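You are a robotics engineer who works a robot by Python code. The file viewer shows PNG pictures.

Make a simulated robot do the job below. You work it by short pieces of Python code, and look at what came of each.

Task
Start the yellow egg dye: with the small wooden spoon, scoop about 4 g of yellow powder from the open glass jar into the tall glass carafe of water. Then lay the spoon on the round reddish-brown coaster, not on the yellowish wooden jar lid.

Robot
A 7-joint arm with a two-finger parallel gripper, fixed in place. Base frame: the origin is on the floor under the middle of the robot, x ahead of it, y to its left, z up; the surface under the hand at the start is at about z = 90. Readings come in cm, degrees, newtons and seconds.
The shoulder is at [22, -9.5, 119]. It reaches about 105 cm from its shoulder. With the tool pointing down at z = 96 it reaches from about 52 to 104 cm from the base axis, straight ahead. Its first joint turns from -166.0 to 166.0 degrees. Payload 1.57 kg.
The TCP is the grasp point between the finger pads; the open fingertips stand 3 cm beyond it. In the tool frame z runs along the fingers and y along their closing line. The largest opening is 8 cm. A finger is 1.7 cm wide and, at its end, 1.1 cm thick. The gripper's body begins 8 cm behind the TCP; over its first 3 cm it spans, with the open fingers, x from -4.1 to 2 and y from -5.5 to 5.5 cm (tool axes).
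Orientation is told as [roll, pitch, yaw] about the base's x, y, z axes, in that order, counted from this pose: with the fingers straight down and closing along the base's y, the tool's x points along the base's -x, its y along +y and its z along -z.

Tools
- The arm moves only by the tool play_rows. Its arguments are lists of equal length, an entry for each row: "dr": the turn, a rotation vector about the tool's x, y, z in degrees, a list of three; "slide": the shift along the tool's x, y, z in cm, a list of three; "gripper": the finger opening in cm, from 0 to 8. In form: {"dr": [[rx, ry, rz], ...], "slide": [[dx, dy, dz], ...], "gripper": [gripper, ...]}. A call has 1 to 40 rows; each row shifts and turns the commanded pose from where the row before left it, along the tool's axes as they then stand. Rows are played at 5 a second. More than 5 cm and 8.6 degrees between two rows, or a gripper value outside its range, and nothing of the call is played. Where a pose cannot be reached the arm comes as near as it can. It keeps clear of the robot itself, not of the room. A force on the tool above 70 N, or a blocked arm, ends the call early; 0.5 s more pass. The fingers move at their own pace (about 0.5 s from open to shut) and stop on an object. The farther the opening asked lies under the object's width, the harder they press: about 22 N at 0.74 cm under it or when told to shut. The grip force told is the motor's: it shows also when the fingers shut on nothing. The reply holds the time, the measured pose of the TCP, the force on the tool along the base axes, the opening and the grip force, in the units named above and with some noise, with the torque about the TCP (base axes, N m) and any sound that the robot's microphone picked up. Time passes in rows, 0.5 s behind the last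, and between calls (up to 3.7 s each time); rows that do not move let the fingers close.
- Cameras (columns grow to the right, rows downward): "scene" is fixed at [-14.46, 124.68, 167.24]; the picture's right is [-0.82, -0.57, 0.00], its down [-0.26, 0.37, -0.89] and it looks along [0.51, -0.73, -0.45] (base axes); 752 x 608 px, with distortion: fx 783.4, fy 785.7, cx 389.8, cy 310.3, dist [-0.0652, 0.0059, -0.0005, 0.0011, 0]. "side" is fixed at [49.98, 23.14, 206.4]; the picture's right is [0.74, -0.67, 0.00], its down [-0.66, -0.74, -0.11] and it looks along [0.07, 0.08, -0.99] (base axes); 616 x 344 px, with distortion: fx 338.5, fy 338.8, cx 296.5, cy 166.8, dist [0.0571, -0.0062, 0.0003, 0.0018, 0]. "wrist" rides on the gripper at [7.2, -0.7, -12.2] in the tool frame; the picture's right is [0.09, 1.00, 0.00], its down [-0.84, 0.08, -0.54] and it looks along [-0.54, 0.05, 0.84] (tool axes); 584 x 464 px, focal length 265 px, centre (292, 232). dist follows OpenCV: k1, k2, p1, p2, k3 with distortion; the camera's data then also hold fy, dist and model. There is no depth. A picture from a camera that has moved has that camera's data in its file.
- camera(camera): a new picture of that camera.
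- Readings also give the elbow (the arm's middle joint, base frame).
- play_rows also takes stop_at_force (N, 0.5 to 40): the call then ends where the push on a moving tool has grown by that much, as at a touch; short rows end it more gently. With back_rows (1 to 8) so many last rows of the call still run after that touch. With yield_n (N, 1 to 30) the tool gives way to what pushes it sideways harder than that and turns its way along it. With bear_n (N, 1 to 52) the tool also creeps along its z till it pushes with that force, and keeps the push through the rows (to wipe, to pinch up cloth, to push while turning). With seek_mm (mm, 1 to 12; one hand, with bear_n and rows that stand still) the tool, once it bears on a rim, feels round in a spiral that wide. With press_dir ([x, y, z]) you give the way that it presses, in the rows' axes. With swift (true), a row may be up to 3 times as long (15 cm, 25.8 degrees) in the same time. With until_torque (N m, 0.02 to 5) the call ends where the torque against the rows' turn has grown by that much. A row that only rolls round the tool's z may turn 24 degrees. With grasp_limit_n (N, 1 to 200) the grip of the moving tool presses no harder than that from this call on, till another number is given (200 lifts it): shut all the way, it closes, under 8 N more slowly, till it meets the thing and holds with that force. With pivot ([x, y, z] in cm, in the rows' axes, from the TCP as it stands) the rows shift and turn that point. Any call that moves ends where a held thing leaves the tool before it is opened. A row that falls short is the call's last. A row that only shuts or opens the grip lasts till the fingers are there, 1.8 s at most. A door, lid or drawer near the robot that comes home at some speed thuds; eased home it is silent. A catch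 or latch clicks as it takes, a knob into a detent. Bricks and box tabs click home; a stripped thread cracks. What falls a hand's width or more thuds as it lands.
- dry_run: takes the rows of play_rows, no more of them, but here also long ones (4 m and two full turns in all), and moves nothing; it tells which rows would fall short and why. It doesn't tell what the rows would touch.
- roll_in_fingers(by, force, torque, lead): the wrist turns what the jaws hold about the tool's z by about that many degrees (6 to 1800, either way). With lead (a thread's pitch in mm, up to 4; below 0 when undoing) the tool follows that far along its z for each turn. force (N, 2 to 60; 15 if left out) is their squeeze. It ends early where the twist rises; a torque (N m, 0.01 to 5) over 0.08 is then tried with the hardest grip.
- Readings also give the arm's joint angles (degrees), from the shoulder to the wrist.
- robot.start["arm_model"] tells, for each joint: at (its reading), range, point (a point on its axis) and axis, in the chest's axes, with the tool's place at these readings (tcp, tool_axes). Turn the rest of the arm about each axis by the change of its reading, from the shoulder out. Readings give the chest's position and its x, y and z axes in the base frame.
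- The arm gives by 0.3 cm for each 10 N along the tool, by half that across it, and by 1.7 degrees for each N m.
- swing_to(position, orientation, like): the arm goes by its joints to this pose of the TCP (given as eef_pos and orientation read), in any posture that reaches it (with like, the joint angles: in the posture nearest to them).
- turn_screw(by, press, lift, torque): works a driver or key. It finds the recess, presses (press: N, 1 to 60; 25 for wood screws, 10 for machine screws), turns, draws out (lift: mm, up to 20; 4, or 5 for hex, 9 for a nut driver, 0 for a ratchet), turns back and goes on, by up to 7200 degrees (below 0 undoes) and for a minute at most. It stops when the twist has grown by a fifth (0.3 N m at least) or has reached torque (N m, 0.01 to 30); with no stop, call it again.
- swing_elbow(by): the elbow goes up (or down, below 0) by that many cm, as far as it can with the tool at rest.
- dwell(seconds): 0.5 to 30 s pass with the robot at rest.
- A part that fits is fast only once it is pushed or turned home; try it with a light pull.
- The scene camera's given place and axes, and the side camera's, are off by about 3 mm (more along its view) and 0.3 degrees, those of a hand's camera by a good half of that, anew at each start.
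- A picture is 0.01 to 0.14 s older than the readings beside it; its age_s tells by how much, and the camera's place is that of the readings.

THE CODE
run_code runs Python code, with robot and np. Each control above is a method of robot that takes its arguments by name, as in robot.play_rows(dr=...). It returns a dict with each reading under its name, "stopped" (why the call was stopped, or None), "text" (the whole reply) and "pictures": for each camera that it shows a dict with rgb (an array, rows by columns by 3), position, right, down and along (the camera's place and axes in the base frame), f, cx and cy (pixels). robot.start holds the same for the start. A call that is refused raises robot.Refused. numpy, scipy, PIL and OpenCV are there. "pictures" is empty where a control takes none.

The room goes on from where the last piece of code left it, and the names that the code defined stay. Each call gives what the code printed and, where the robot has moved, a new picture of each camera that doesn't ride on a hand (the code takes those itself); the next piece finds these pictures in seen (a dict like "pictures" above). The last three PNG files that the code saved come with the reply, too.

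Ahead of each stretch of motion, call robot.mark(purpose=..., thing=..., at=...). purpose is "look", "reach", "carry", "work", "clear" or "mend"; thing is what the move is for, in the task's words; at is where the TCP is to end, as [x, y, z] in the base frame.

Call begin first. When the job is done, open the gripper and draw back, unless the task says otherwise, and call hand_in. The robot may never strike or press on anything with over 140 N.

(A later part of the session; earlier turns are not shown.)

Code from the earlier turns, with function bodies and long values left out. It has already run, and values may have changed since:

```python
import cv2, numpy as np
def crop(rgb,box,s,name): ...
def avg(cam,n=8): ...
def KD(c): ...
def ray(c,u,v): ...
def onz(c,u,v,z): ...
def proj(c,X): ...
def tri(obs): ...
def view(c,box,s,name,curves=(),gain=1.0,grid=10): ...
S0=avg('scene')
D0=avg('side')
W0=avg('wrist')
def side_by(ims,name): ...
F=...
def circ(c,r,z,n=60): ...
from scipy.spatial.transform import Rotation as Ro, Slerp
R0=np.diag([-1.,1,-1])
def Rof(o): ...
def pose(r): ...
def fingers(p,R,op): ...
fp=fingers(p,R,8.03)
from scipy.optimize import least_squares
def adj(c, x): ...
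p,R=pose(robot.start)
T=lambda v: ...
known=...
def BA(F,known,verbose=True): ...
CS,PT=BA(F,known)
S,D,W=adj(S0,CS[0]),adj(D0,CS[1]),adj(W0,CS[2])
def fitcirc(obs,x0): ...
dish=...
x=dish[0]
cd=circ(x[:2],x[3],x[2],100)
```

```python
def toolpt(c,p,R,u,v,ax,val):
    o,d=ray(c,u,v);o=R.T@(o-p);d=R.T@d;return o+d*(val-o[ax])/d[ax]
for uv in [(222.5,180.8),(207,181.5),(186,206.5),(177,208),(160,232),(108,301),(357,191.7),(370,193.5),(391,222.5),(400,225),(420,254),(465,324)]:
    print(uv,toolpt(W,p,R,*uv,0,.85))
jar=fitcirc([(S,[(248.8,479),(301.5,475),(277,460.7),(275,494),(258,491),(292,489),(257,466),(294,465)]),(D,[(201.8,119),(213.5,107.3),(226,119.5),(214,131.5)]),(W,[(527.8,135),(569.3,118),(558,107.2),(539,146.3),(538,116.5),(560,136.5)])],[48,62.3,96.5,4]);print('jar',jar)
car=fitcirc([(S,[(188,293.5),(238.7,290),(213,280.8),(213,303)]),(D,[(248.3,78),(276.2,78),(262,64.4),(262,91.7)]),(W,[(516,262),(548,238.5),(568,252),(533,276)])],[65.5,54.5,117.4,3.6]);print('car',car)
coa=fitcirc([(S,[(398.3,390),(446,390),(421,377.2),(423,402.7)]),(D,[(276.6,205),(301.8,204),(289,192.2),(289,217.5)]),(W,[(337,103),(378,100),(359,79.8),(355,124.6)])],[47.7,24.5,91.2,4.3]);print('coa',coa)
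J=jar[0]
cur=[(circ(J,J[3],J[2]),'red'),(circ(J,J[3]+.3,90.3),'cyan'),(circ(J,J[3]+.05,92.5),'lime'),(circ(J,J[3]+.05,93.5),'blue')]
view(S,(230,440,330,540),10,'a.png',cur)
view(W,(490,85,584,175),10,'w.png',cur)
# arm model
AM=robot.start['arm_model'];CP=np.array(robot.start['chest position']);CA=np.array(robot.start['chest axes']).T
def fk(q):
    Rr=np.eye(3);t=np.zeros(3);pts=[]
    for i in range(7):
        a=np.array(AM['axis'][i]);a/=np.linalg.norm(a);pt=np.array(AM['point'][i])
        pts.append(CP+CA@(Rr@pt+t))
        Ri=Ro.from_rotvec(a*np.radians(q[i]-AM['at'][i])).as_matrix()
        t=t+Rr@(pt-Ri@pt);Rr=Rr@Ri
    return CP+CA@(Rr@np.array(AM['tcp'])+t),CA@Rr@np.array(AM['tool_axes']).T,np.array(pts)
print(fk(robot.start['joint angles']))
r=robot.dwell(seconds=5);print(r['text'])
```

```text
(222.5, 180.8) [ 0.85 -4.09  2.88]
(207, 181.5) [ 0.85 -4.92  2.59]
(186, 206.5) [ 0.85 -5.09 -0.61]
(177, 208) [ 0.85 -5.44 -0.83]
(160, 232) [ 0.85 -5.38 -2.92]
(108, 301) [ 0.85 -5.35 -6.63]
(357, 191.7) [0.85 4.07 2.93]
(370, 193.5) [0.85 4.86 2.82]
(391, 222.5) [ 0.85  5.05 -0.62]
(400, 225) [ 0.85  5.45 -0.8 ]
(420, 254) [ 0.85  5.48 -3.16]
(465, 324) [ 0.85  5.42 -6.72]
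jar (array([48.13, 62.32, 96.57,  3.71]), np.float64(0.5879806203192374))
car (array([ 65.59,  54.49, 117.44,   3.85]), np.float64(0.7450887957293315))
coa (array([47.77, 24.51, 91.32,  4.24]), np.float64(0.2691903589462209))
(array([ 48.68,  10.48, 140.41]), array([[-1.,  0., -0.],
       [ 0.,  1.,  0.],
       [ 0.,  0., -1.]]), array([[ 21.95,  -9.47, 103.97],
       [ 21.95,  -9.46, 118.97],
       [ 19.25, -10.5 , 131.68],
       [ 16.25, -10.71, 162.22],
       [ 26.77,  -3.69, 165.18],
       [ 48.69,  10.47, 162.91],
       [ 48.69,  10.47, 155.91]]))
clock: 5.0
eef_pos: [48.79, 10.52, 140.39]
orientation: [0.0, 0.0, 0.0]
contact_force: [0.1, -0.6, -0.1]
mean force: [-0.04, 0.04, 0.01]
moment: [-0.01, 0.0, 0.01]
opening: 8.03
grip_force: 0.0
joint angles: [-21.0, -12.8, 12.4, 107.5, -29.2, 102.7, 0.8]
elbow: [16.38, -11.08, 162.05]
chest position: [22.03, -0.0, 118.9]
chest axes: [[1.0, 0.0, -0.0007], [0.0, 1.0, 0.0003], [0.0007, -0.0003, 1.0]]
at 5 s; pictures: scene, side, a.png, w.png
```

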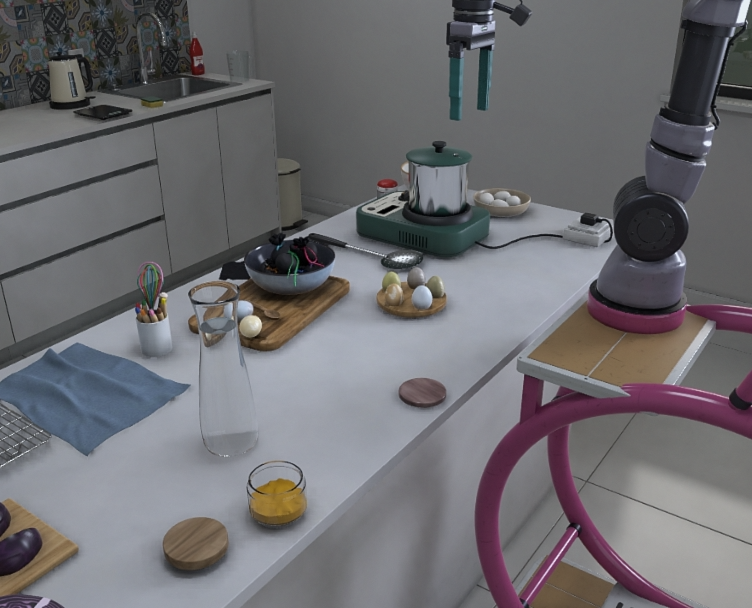

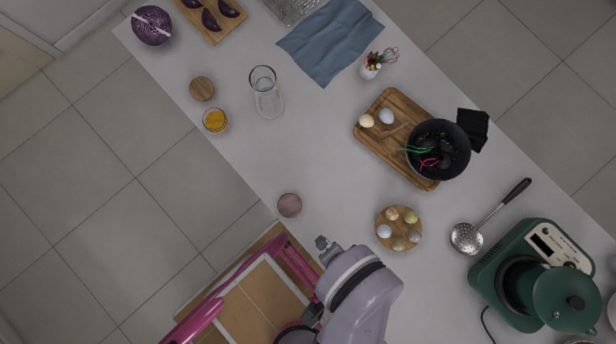

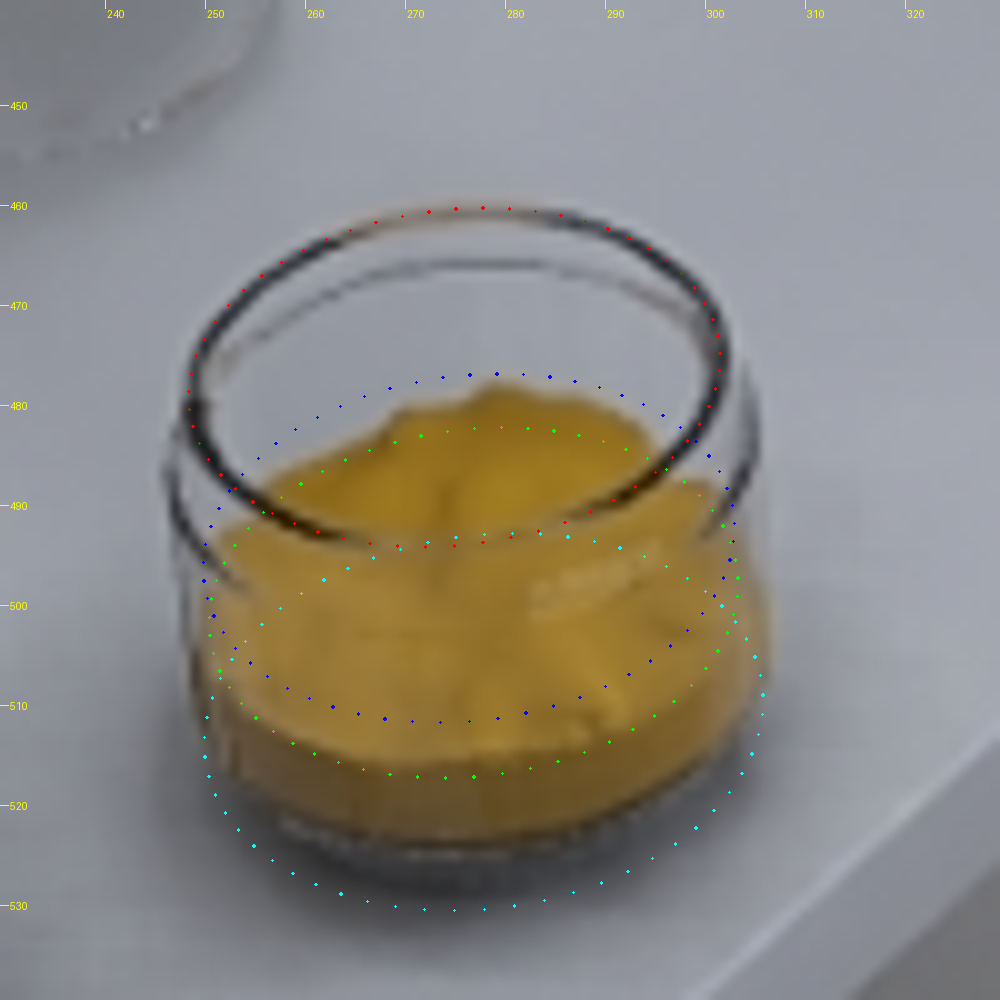

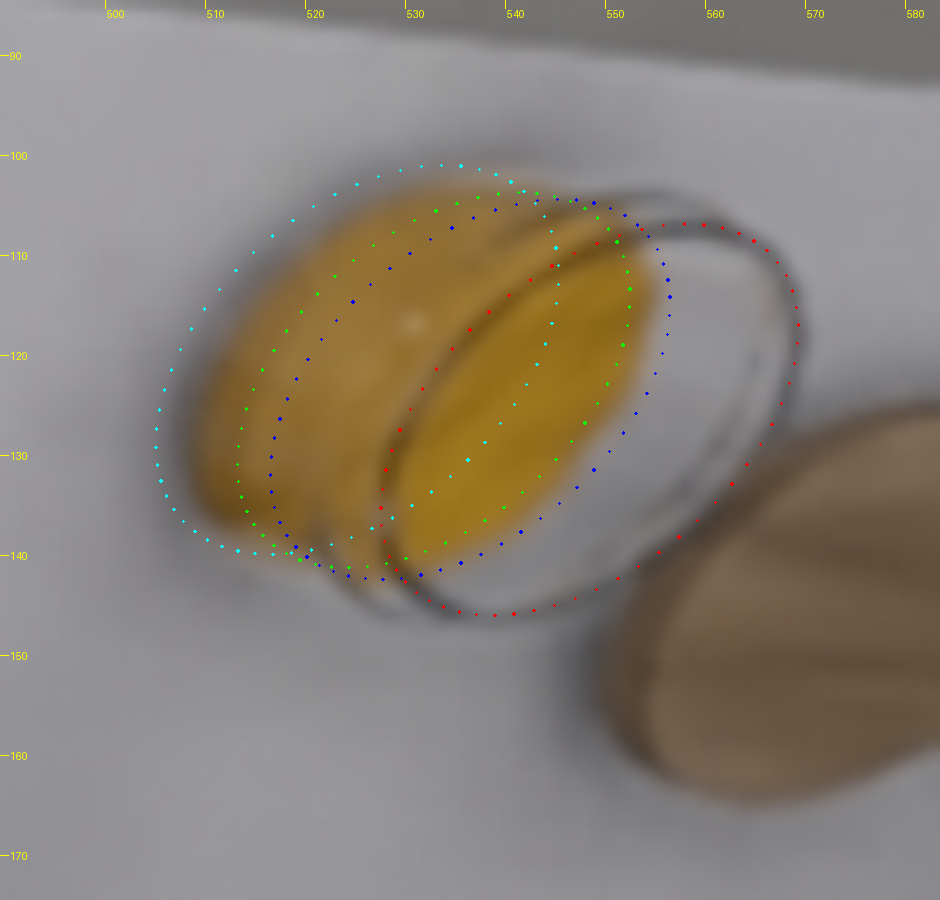

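```python
from scipy.interpolate import CubicSpline, PchipInterpolator
from scipy.spatial.transform import RotationSpline
CMD={'p':np.array([48.81,10.52,140.38]),'R':Rof([0,0,0]),'g':8.0}
def torows(poses,gs,p=None,R=None):
    p=CMD['p'] if p is None else p;R=CMD['R'] if R is None else R
    dr=[];sl=[]
    for q,Q in poses:
        sl.append((R.T@(q-p)).tolist());dr.append(Ro.from_matrix(R.T@Q).as_rotvec(degrees=True).tolist());p,R=q,Q
    return dict(dr=dr,slide=sl,gripper=[float(g) for g in gs])
def path(wps,vmax=4.0,wmax=6.5,off=np.zeros(3),nmin=3,start=None,ramp=.3):
    # wps: (point,R); the point is 'off' in the tool frame. smooth, eased.
    p0,Rs=(CMD['p'],CMD['R']) if start is None else start
    pts=np.array([p0+Rs@off]+[w[0] for w in wps],float);Rl=Ro.from_matrix([Rs]+[w[1] for w in wps])
    tcp=pts-Rl.apply(off)
    d=[max(np.linalg.norm(pts[i+1]-pts[i])/vmax,np.linalg.norm(tcp[i+1]-tcp[i])/max(vmax,1.5),np.degrees((Rl[i].inv()*Rl[i+1]).magnitude())/wmax,1e-3) for i in range(len(wps))]
    s=np.r_[0,np.cumsum(d)];fp=PchipInterpolator(s,pts)
    qs=Rl.as_quat()
    for i in range(1,len(qs)):
        if qs[i]@qs[i-1]<0:qs[i]*=-1
    fq=PchipInterpolator(s,qs)
    n=max(nmin,int(np.ceil(s[-1]/(1-ramp))))
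    while True:
        t=np.linspace(0,1,2001);v=np.where(t<ramp,.5-.5*np.cos(np.pi*t/ramp),np.where(t>1-ramp,.5-.5*np.cos(np.pi*(1-t)/ramp),1))+.03
        c=np.cumsum(v);c=(c-c[0])/(c[-1]-c[0]);u=np.interp(np.arange(1,n+1)/n,t,c)*s[-1]
        out=[]
        for x in u:
            Q=Ro.from_quat(fq(x)).as_matrix();out.append((fp(x)-Q@off,Q))
        rw=torows(out,[0]*n,p0,Rs)
        if np.linalg.norm(rw['slide'],axis=1).max()<4.9 and np.linalg.norm(rw['dr'],axis=1).max()<8.4: return out
        n+=1
def show(r):
    print({k:r.get(k) for k in('clock','stopped','eef_pos','orientation','contact_force','mean force','moment','opening','grip_force','joint angles')})
    for l in r['text'].split('\n'):
        if l.split(':')[0] not in r: print('  >',l)
def play(poses,g=None,**kw):
    n=len(poses)
    gs=[CMD['g']]*n if g is None else (np.linspace(CMD['g'],g,n+1)[1:] if np.isscalar(g) else g)
    for i in range(0,n,40):
        r=robot.play_rows(**torows(poses[i:i+40],gs[i:i+40]),**kw)
        j=min(n,i+40)-1;CMD['g']=float(gs[j])
        if r['stopped']:
            CMD['p'],CMD['R']=pose(r);break
        CMD['p'],CMD['R']=poses[j]
    show(r);pm,Rm=pose(r);print('err',pm-CMD['p'],Ro.from_matrix(Rm@CMD['R'].T).as_rotvec(degrees=True));return r
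def dry(poses,start=None):
    st=(None,None) if start is None else start
    k=max(1,int(np.ceil(len(poses)/40)));ps=poses[::-1][::k][::-1]
    r=robot.dry_run(**torows(ps,[CMD['g']]*len(ps),*st));print(r['text']);return r
def wrist(n=6):
    L=[robot.camera(camera='wrist') for _ in range(n)];Ps=[l['pictures']['wrist'] for l in L]
    c=dict(Ps[-1]);c['rgb']=np.clip(np.mean([l['rgb'].astype(float) for l in Ps],0)+.5,0,255).astype(np.uint8)
    for k in ('position','right','down','along'): c[k]=np.mean([l[k] for l in Ps],0)
    c['k']=2;a=adj(c,CS[2]);a['raw']=c
    if 'eef_pos' in L[0]:
        a['p']=np.mean([l['eef_pos'] for l in L],0);a['R']=Ro.from_matrix([Rof(l['orientation']) for l in L]).mean().as_matrix()
    else: a['p'],a['R']=CMD['p'].copy(),CMD['R'].copy()
    return a
def scene(n=8):
    c=avg('scene',n);c['k']=0;a=adj(c,CS[0]);a['raw']=c;return a
def side(n=8):
    c=avg('side',n);c['k']=1;a=adj(c,CS[1]);a['raw']=c;return a
print(robot.camera(camera='wrist')['text'])
ps=path([(np.array([88,21,112.]),Rof([0,0,-13])),(np.array([95,19.3,102.]),Rof([-4,0,-13])),(np.array([95.3,18.8,95.6]),Rof([-4,0,-13]))])
print(len(ps));r=dry(ps);print(r.keys())
```

```text
taken
25
every row is in reach
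dict_keys(['stopped', 'text', 'every row is in reach', 'pictures'])
at 5 s; pictures: scene, side
```

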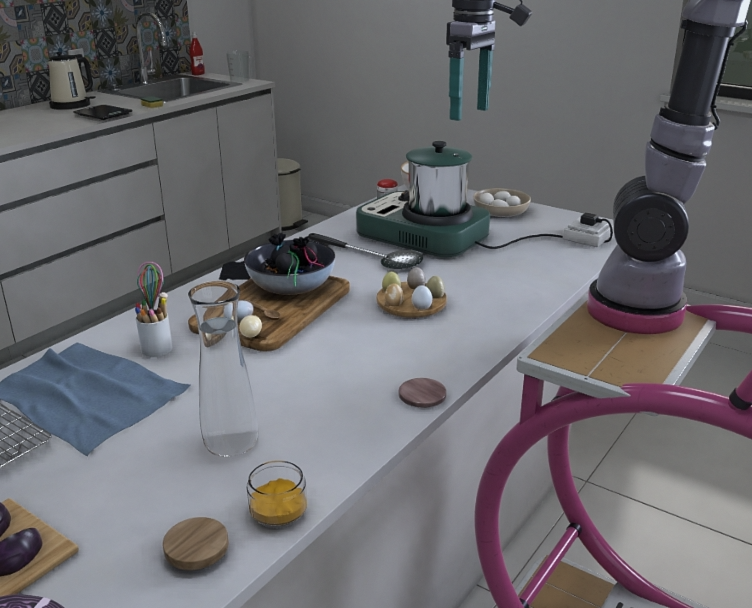

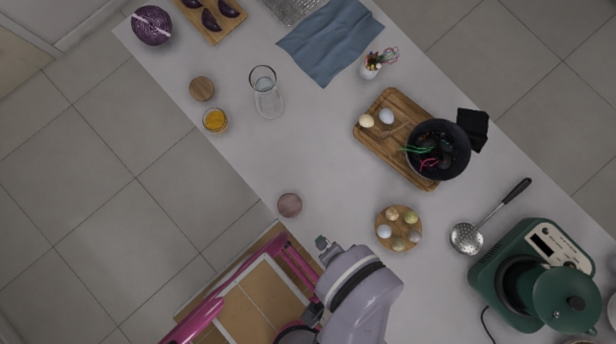

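```python
TIP=np.array([10,0,2.6])
def sp(pt,phi,psi,off=None,roll=0):
    R=Rof([roll,-phi,psi]);return (np.array(pt,float)-R@(TIP if off is None else off),R)
seq=[(np.array([95.3,18.8,95.6]),Rof([-4,0,-13])),(np.array([90,21,110]),Rof([0,0,-13])),sp([52,35,110],20,50),sp([48,63,100],55,90),sp([48,63,91.5],58,90),sp([48,59.5,92],35,90),sp([48,59.5,99],0,90),sp([52,55,120],0,90),sp([65.6,52.5,120],0,90),sp([65.6,54.5,116],70,90)]
r=dry(seq)
```

```text
would fall short: row 8, 9, 10 (row 8: the arm is stretched; short by 20.8 cm and 2.0 degrees; another posture of the arm reaches the last pose)
at 5 s; pictures: scene, side
```

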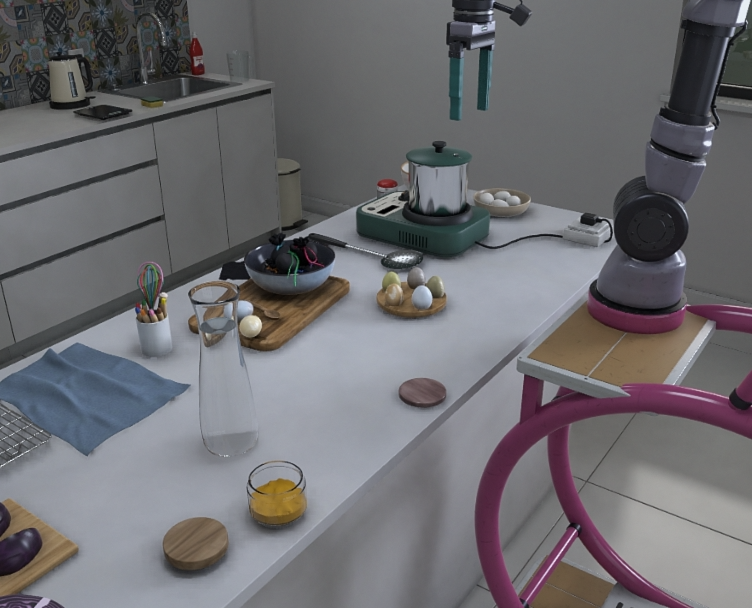

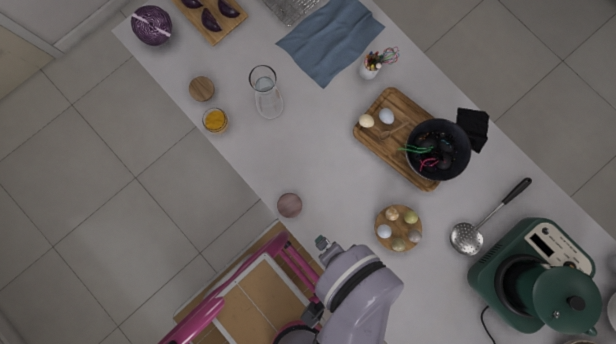

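```python
BC=np.array([7.9,0,2.5])
seq=[(np.array([95.3,18.8,95.6]),Rof([-4,0,-13])),(np.array([90,21,110]),Rof([0,0,-13])),sp([48,40,108],20,-10),sp([48,62.3,100],55,-10),sp([49,62.3,91.5],60,-10),sp([45,62.8,92],35,-10),sp([45,62.8,99],0,-10),sp([46,58,120],0,-40),sp([65.6,54.5,119.5],0,-60,BC),sp([65.6,54.5,119.5],0,-60,BC,roll=55),sp([65.6,54.5,119.5],0,-60,BC,roll=115)]
for p_,R_ in seq:
    w_=p_-22.5*R_[:,2];print(w_,np.linalg.norm(w_-[22,-9.5,119]).round(1))
r=dry(seq)
```

```text
[ 95.65  20.33 118.05] 79.5
[ 90.   21.  132.5] 75.7
[ 48.8   39.86 135.01] 58.4
[ 33.4   64.87 122.59] 75.3
[ 32.52  65.21 112.71] 75.7
[ 38.89  63.88 118.3 ] 75.3
[ 54.85  61.06 124.1 ] 78.0
[ 53.66  51.57 145.1 ] 73.6
[ 69.55  47.66 144.5 ] 78.6
[ 51.81  37.42 133.84] 57.5
[ 49.93  36.33 108.93] 54.6
every row is in reach
at 5 s; pictures: scene, side
```

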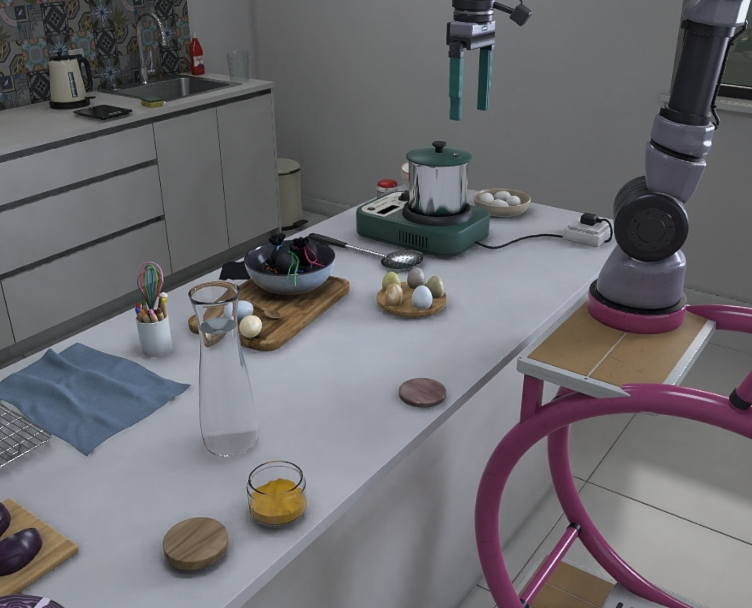

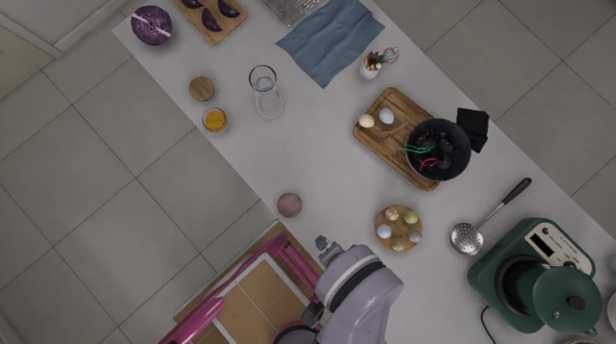

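```python
robot.mark(purpose='reach',thing='small wooden spoon',at=[94.8,19.7,105.5])
ps=path([(np.array([86,19,117.]),Rof([-3,0,-11])),(np.array([94.8,19.7,105.5]),Rof([-4,0,-13]))],vmax=4.4)
r=play(ps,g=2.0)
W1=wrist();view(W1,(0,0,584,464),2,'w.png',grid=50)
view(W1,(230,30,370,230),6,'a.png',gain=1.3)
```

```text
{'clock': 10.0, 'stopped': None, 'eef_pos': [94.87, 19.67, 105.6], 'orientation': [-3.7, 0.0, -12.9], 'contact_force': [-0.2, 0.2, -0.8], 'mean force': None, 'moment': [-0.01, 0.0, -0.02], 'opening': 2.01, 'grip_force': 0.0, 'joint angles': [-20.9, 64.0, 5.5, 41.3, -35.5, 92.0, 11.0]}
err [ 0.07 -0.03  0.1 ] [ 0.29 -0.07  0.1 ]
at 10 s; pictures: scene, side, w.png, a.png
```

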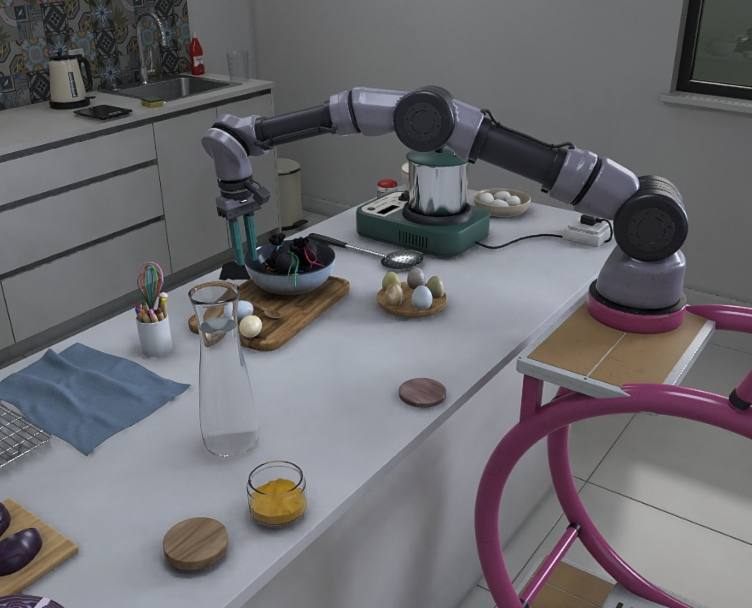

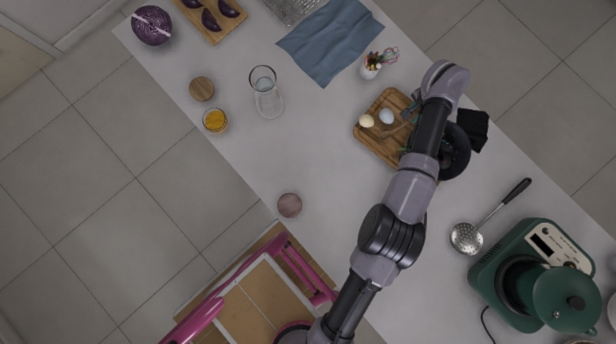

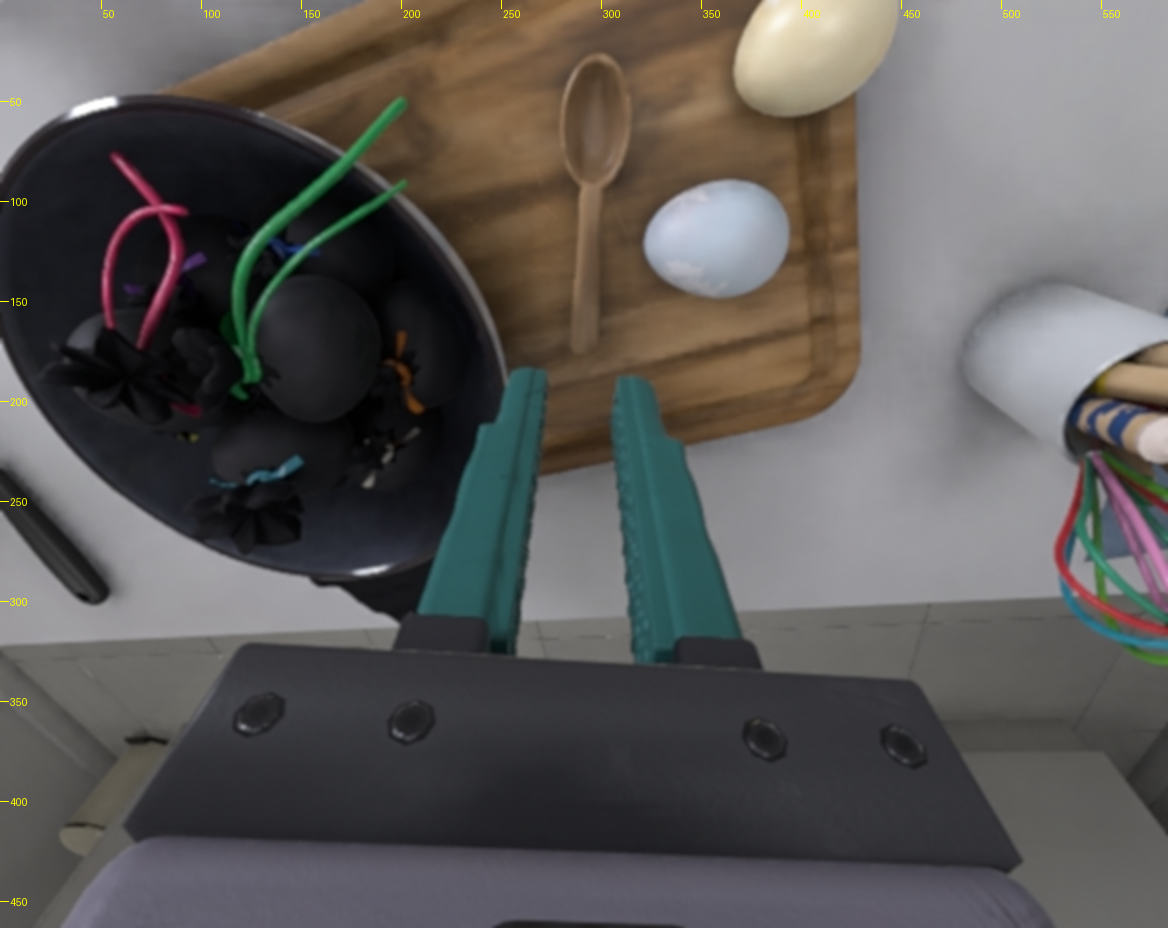

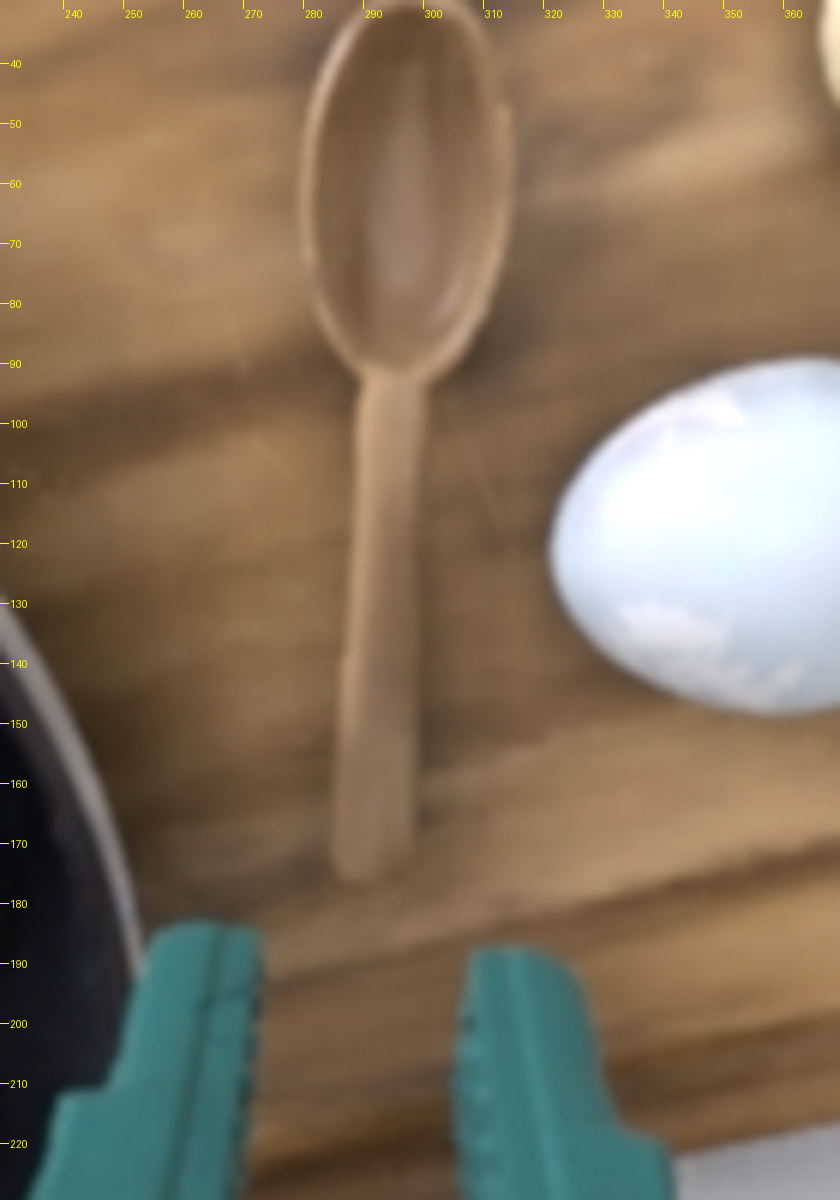

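```python
print('tip',*tri([(S,279,316.5),(D,379.5,138),(W,316,250.5),(W1,299.5,26)]))
print('bowl',*tri([(S,271.5,313.5),(D,384.5,134.7),(W,314,256.3),(W1,297.3,61.5)]))
print('neck',*tri([(S,264.5,310),(D,389.5,132),(W,311.3,262),(W1,295,93)]))
print('end',*tri([(D,408.5,122.3),(W,303,280.5),(W1,291.3,176)]))
print('egg',*tri([(S,241.5,308.5),(D,386,115.4),(W,327,272.3),(W1,357.7,119)]))
for z in(92.6,93,93.4):
    print(z,[onz(W1,u,v,z) for u,v in[(299.5,26),(295,93),(291.3,176)]])
    print(' widths',[np.linalg.norm(onz(W1,*a,z)-onz(W1,*b,z)).round(2) for a,b in[((279.3,60),(315.3,62)),((289,100),(300.2,101)),((285,165),(298.7,166))]])
dish2=fitcirc([(S,[(244,260),(334.5,254.5),(286,274.7),(261,271),(320,267.5)]),(D,[(406,150),(440,118),(470.5,150),(441,180)]),(W,[(224.3,283),(296.5,285),(260,259)]),(W1,[(252.5,185),(246.5,160),(231,128),(60,47),(180,288),(0,85),(150,63)])],[96,5,99,10]);print(dish2)
S1=scene()
p,R=pose(r);fp=fingers(p,R,2.0)
view(S1,(205,190,305,340),7,'a.png',[(fp,'red')],gain=1.5)
```

```text
tip [85.27 20.85 93.16] [array([-0.9, -0. ]), array([-0. ,  0.1]), array([-0.1, -0.1]), array([-1.1, -1.4])]
bowl [87.43 20.54 93.07] [array([-0.1,  0.1]), array([ 0.2, -0.1]), array([-0.3, -0.1]), array([ 0.7, -1.5])]
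neck [89.55 20.11 93.03] [array([0.8, 0.2]), array([ 0.7, -0.6]), array([-0.1, -0.1]), array([ 1. , -1.9])]
end [96.35 18.5  93.56] [array([ 0.2, -1.2]), array([ 0.1, -0.3]), array([-3. , -2.1])]
egg [91.8  24.87 94.67] [array([-0.8,  0.3]), array([0.5, 0.1]), array([-0. ,  0.4]), array([ 0.1, -3.5])]
92.6 [array([85.31, 20.9 , 92.6 ]), array([89.71, 19.98, 92.6 ]), array([96.94, 18.65, 92.6 ])]
 widths [np.float64(2.88), np.float64(0.96), np.float64(1.34)]
93 [array([85.35, 20.92, 93.  ]), array([89.68, 20.  , 93.  ]), array([96.8, 18.7, 93. ])]
 widths [np.float64(2.84), np.float64(0.95), np.float64(1.32)]
93.4 [array([85.39, 20.93, 93.4 ]), array([89.65, 20.03, 93.4 ]), array([96.65, 18.74, 93.4 ])]
 widths [np.float64(2.79), np.float64(0.93), np.float64(1.3)]
(array([94.82,  6.49, 99.25, 10.01]), np.float64(1.135852934437118))
at 10 s; pictures: a.png
```

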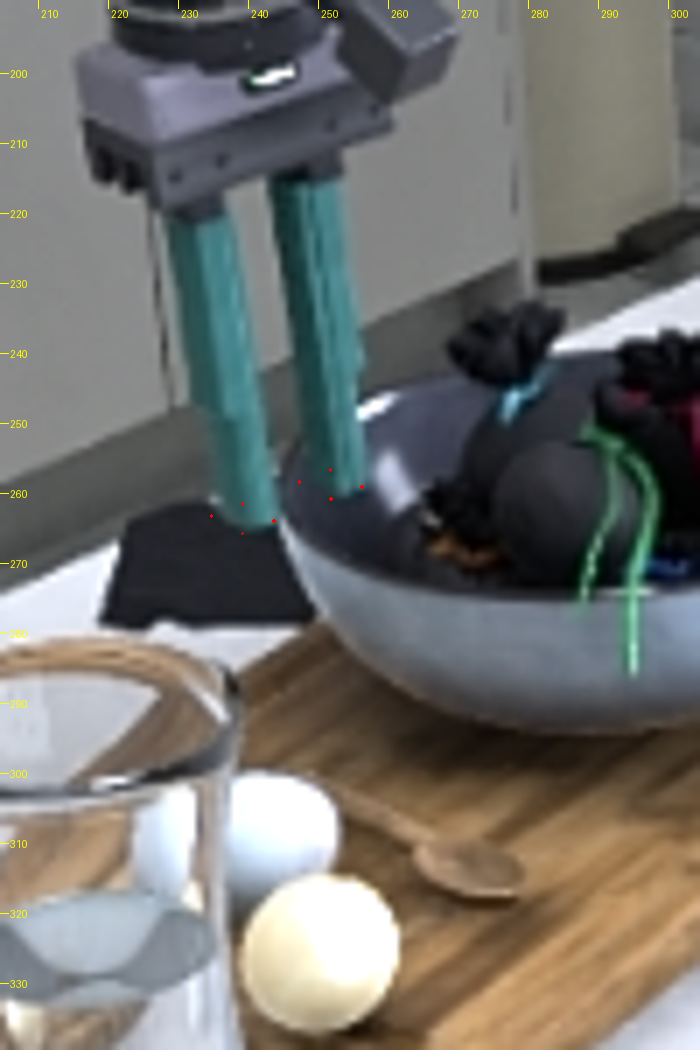

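```python
a=onz(W1,299.5,26,93.1);b=onz(W1,291.3,176,92.6);h=(a-b);h[2]=0;h/=np.linalg.norm(h)
psi=np.degrees(np.arctan2(-h[1],-h[0]));print(a,b,psi)
Rg=Rof([-4,0,psi]);G=b+h*1.1;G[2]=92.35;G=G+Rg[:,1]*.1
pg=G-Rg[:,2]*3
for uv in [(252.5,185),(246.5,160),(231,128)]:
    X=onz(W1,*uv,99.3);print(X,Rg.T@(X-pg))
```

```text
[85.36 20.92 93.1 ] [96.94 18.65 92.6 ] -11.079265457994508
[94.87 16.43 99.3 ] [ 0.51 -3.15 -3.75]
[92.95 16.41 99.3 ] [ 2.39 -3.54 -3.73]
[90.7  15.87 99.3 ] [ 4.49 -4.51 -3.66]
at 10 s; pictures: none, as the robot has not moved
```

```python
Rg=Rof([-3.3,0,psi]);G=b+h*1.1;G[2]=92.35;G=G+Rg[:,1]*.05
pg=G-Rg[:,2]*3
robot.mark(purpose='reach',thing='small wooden spoon',at=pg.tolist())
r=play(path([(pg-Rg[:,2]*6.5,Rg),(pg-Rg[:,2]*1.8,Rg)],vmax=1.6))
W2=wrist();view(W2,(200,0,400,230),5,'w.png',gain=1.3)
S2=scene();view(S2,(205,230,305,340),8,'a.png',gain=1.5)
```

```text
{'clock': 11.8, 'stopped': None, 'eef_pos': [95.95, 19.15, 97.31], 'orientation': [-3.4, -0.2, -11.1], 'contact_force': [-0.2, -0.5, -0.6], 'mean force': None, 'moment': [0.0, 0.03, -0.01], 'opening': 2.01, 'grip_force': 0.1, 'joint angles': [-20.0, 70.6, 6.1, 40.2, -33.6, 84.6, 11.9]}
err [ 0.02 -0.03  0.17] [-0.14 -0.18 -0.02]
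at 12 s; pictures: scene, side, w.png, a.png
```

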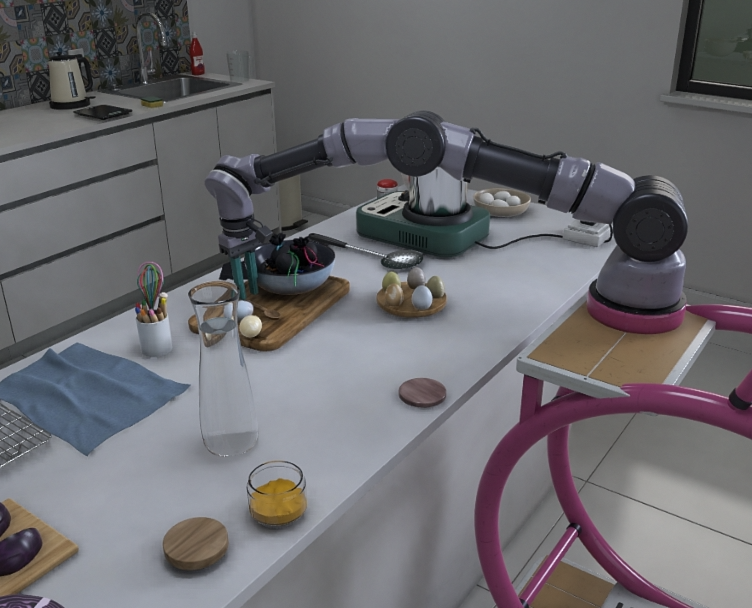

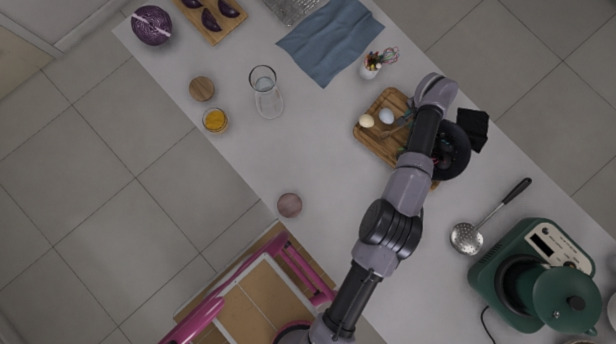

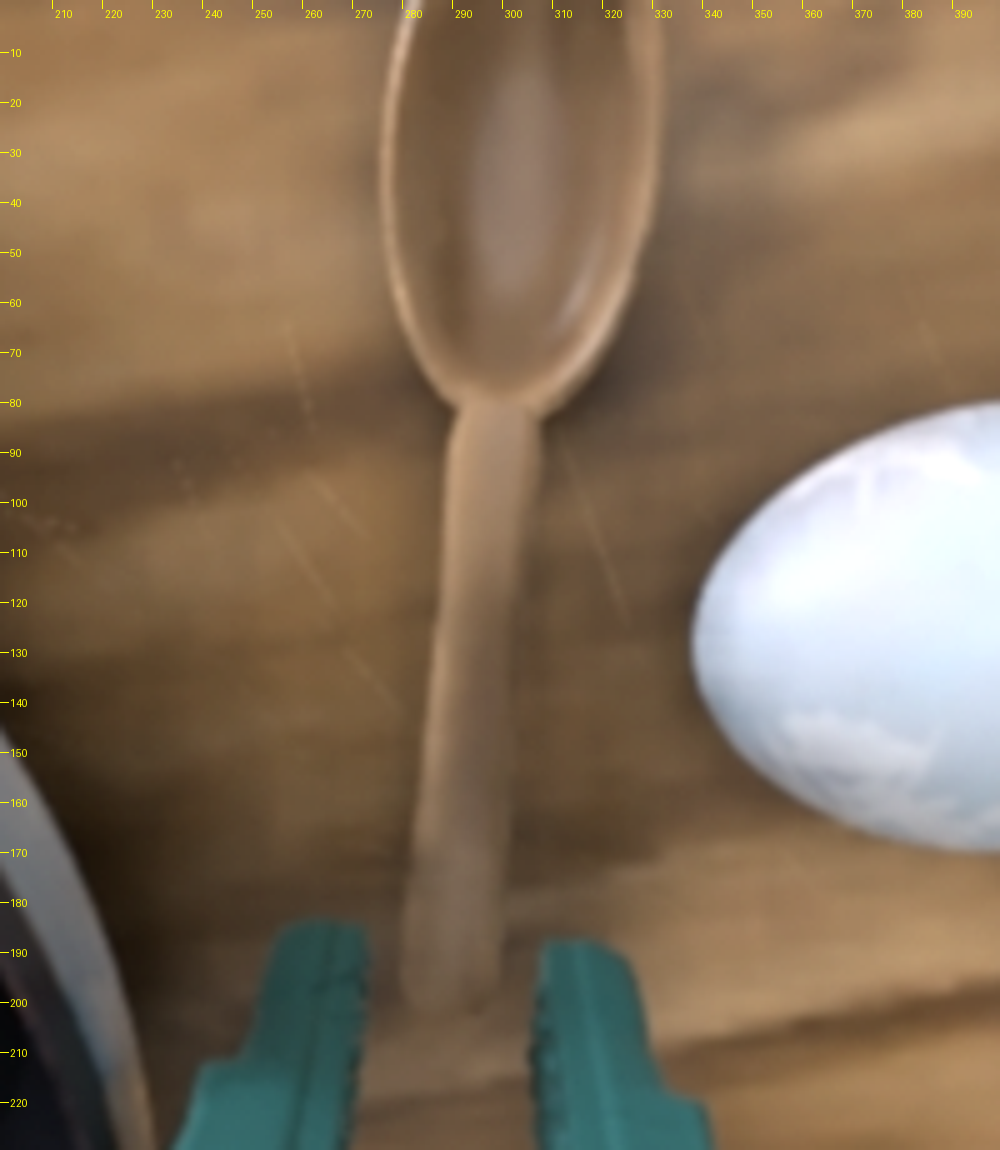

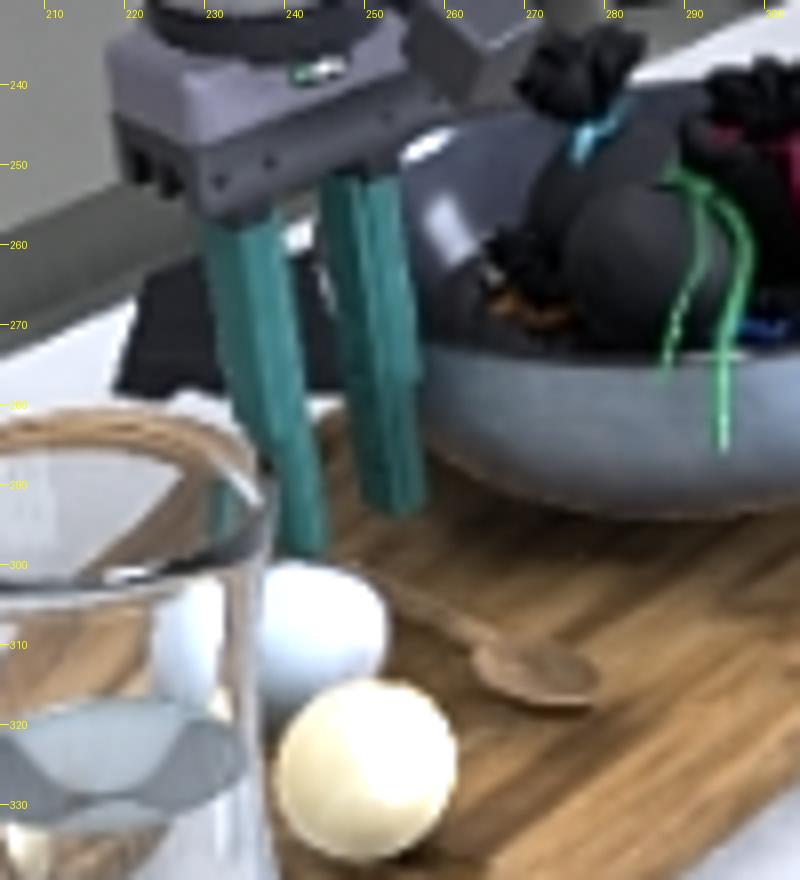

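```python
print('end',*tri([(W1,291.3,176),(W2,289.5,202)]))
print('neck',*tri([(W1,295,93),(W2,299,82)]))
def ortho(c,x0,x1,y0,y1,z,res=.04):
    xs=np.arange(x0,x1,res);ys=np.arange(y0,y1,res);X,Y=np.meshgrid(xs,ys,indexing='ij')
    q=proj(c,np.c_[X.ravel(),Y.ravel(),np.full(X.size,z)]).reshape(*X.shape,2).astype(np.float32)
    return cv2.remap(c['rgb'],q[...,0],q[...,1],cv2.INTER_CUBIC)
def ncc(a,b):
    f=lambda i:(lambda g:cv2.GaussianBlur(g,(0,0),1.5)-cv2.GaussianBlur(g,(0,0),8))(i.astype(float).mean(2))
    a=f(a);b=f(b);return (a*b).sum()/np.sqrt((a*a).sum()*(b*b).sum())
for box in [(96,101,21,29),(87,90,23,25),(86,91,17.5,18.8),(94.5,97.3,18,19.8),(86.5,90,18.8,22.2)]:
    zs=np.arange(90.5,94.5,.1);sc=[ncc(ortho(W1,*box,z),ortho(W2,*box,z)) for z in zs];print(box,zs[np.argmax(sc)].round(2),max(sc))
```

```text
end [96.81 18.75 92.96] [array([ 0.5, -0.1]), array([-0.8,  0.1])]
neck [89.58 20.13 94.59] [array([0.3, 0.3]), array([-0.5, -0.4])]
(96, 101, 21, 29) 92.1 0.9184406665843431
(87, 90, 23, 25) 92.5 0.9818093516933805
(86, 91, 17.5, 18.8) 92.1 0.9691749051076582
(94.5, 97.3, 18, 19.8) 92.9 0.859008982122356
(86.5, 90, 18.8, 22.2) 93.2 0.9226098804267151
at 12 s; pictures: none, as the robot has not moved
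```

```python
p0=CMD['p'].copy();ds=np.cumsum([.3,.45,.35,.25,.15]+[.1]*10)
ps=[(p0+Rg[:,2]*d+np.array([-.05,0,0])*min(1,d),Rg) for d in ds]
r=play(ps,stop_at_force=2.5)
print(r['text'])
```

```text
{'clock': 15.0, 'stopped': "stopped in row 13: the force on the tool changed by as much as was asked; the commanded pose now lies on the row's line, as far along as the tool got", 'eef_pos': [95.86, 18.99, 95.19], 'orientation': [-3.3, -0.1, -11.1], 'contact_force': [0.0, 0.0, 0.8], 'mean force': None, 'moment': [0.04, -0.02, -0.01], 'opening': 2.0, 'grip_force': 0.0, 'joint angles': [-19.9, 71.9, 6.2, 40.6, -33.0, 82.3, 12.9]}
err [0. 0. 0.] [0. 0. 0.]
clock: 15.0
eef_pos: [95.86, 18.99, 95.19]
orientation: [-3.3, -0.1, -11.1]
contact_force: [0.0, 0.0, 0.8]
moment: [0.04, -0.02, -0.01]
opening: 2.0
grip_force: 0.0
joint angles: [-19.9, 71.9, 6.2, 40.6, -33.0, 82.3, 12.9]
elbow: [61.88, 5.21, 129.04]
joints allow a turn about the tool's z of: [180.0, -190.0]
chest position: [22.13, -0.02, 118.81]
chest axes: [[1.0, 0.0, -0.0011], [0.0, 1.0, -0.0001], [0.0011, 0.0001, 1.0]]
stopped in row 13: the force on the tool changed by as much as was asked; the commanded pose now lies on the row's line, as far along as the tool got
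at 15 s; pictures: scene, side
```

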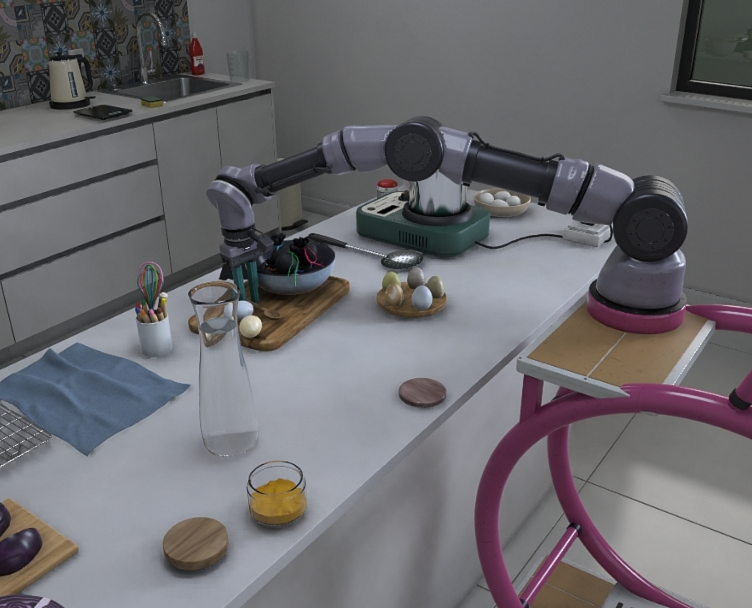

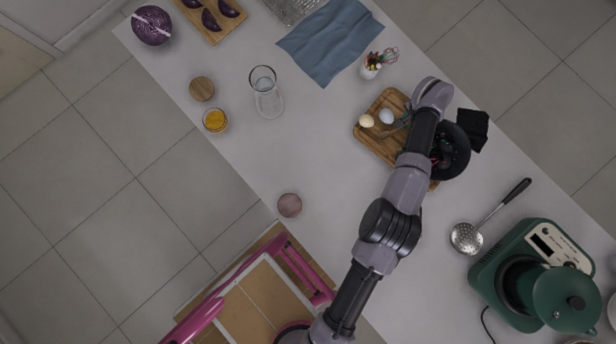

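```python
CMD['R']=Rg
W3a=wrist()
r=play([(CMD['p'],Rg)]*3,g=[1.5,0.8,0])
W3=wrist();side_by([view(W3a,(220,0,370,240),4,'w.png',gain=1.3),view(W3,(220,0,370,240),4,'w.png',gain=1.3)],'w.png')
```

```text
{'clock': 16.2, 'stopped': None, 'eef_pos': [95.83, 18.97, 95.17], 'orientation': [-3.3, 0.1, -11.2], 'contact_force': [0.6, 0.3, 0.0], 'mean force': [0.34, -0.13, 1.16], 'moment': [-0.03, 0.0, 0.0], 'opening': 1.24, 'grip_force': 19.9, 'joint angles': [-19.9, 72.0, 6.2, 40.6, -33.0, 82.5, 12.8]}
err [-0.03 -0.02 -0.02] [ 0.02  0.1  -0.12]
at 16 s; pictures: scene, side, w.png
```

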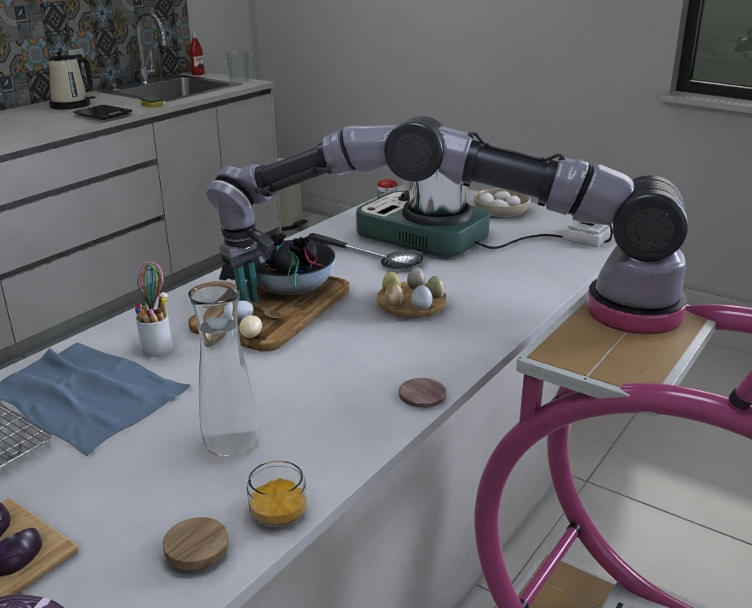

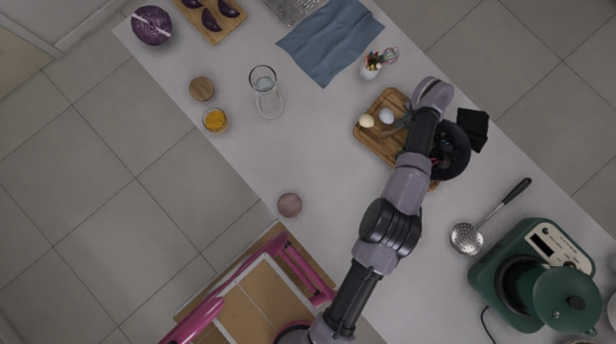

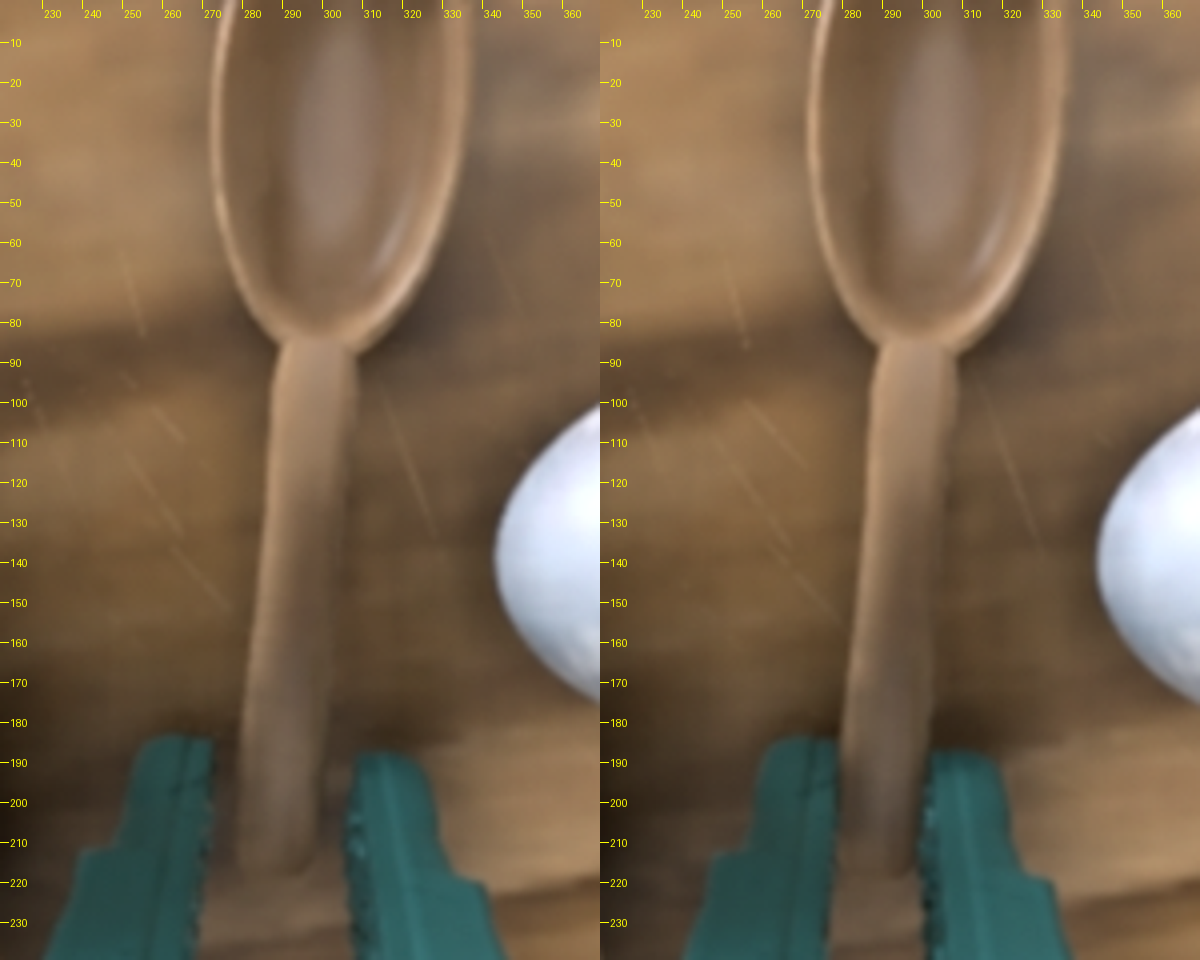

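```python
PG,RG=pose(r)
loc=lambda X:RG.T@(np.array(X)-PG)
print('tip',loc([85.36,20.92,93.1]),'neck',loc(onz(W3,299,86,93.1)))
end=np.array([53,61.6,108.])
robot.mark(purpose='carry',thing='small wooden spoon to the open glass jar',at=end.tolist())
ps=path([(PG-Rg[:,2]*7+[-.3,0,0],Rg),(np.array([86,25,112.]),Rof([-3,0,-11])),(np.array([61,36.5,114.]),Rof([-3,-10,-10])),(np.array([52.8,49,112.]),Rof([-3,-18,-10])),(end,Rof([-3,-25,-10]))],vmax=3.6)
print(len(ps));print(np.array([p for p,_ in ps])[::2])
r=play(ps)
W4=wrist();view(W4,(0,0,584,464),2,'w.png',grid=50)
S4=scene();view(S4,(215,340,345,540),5,'a.png',gain=1.3)
```

```text
tip [10.65 -0.    2.09] neck [ 6.23 -0.08  2.09]
31
[[ 95.86  18.99  95.34]
 [ 95.85  19.    96.46]
 [ 95.76  19.14  99.51]
 [ 95.14  19.73 104.02]
 [ 90.88  22.29 109.39]
 [ 85.14  25.44 112.16]
 [ 78.81  28.06 113.  ]
 [ 71.74  30.71 113.59]
 [ 65.04  33.76 113.93]
 [ 59.72  37.65 113.95]
 [ 54.8   43.39 113.13]
 [ 52.8   49.75 111.84]
 [ 52.83  55.36 110.24]
 [ 52.91  59.29 108.86]
 [ 52.98  61.14 108.17]
 [ 53.    61.6  108.  ]]
{'clock': 23.3, 'stopped': None, 'eef_pos': [52.92, 61.54, 107.72], 'orientation': [-2.9, -24.9, -10.1], 'contact_force': [-0.4, -0.1, -0.1], 'mean force': None, 'moment': [0.02, 0.0, -0.01], 'opening': 1.24, 'grip_force': 20.5, 'joint angles': [-74.1, 59.0, -1.3, 51.3, -49.9, 84.9, 68.0]}
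err [-0.08 -0.06 -0.28] [ 0.11  0.08 -0.06]
at 23 s; pictures: scene, side, w.png, a.png
```

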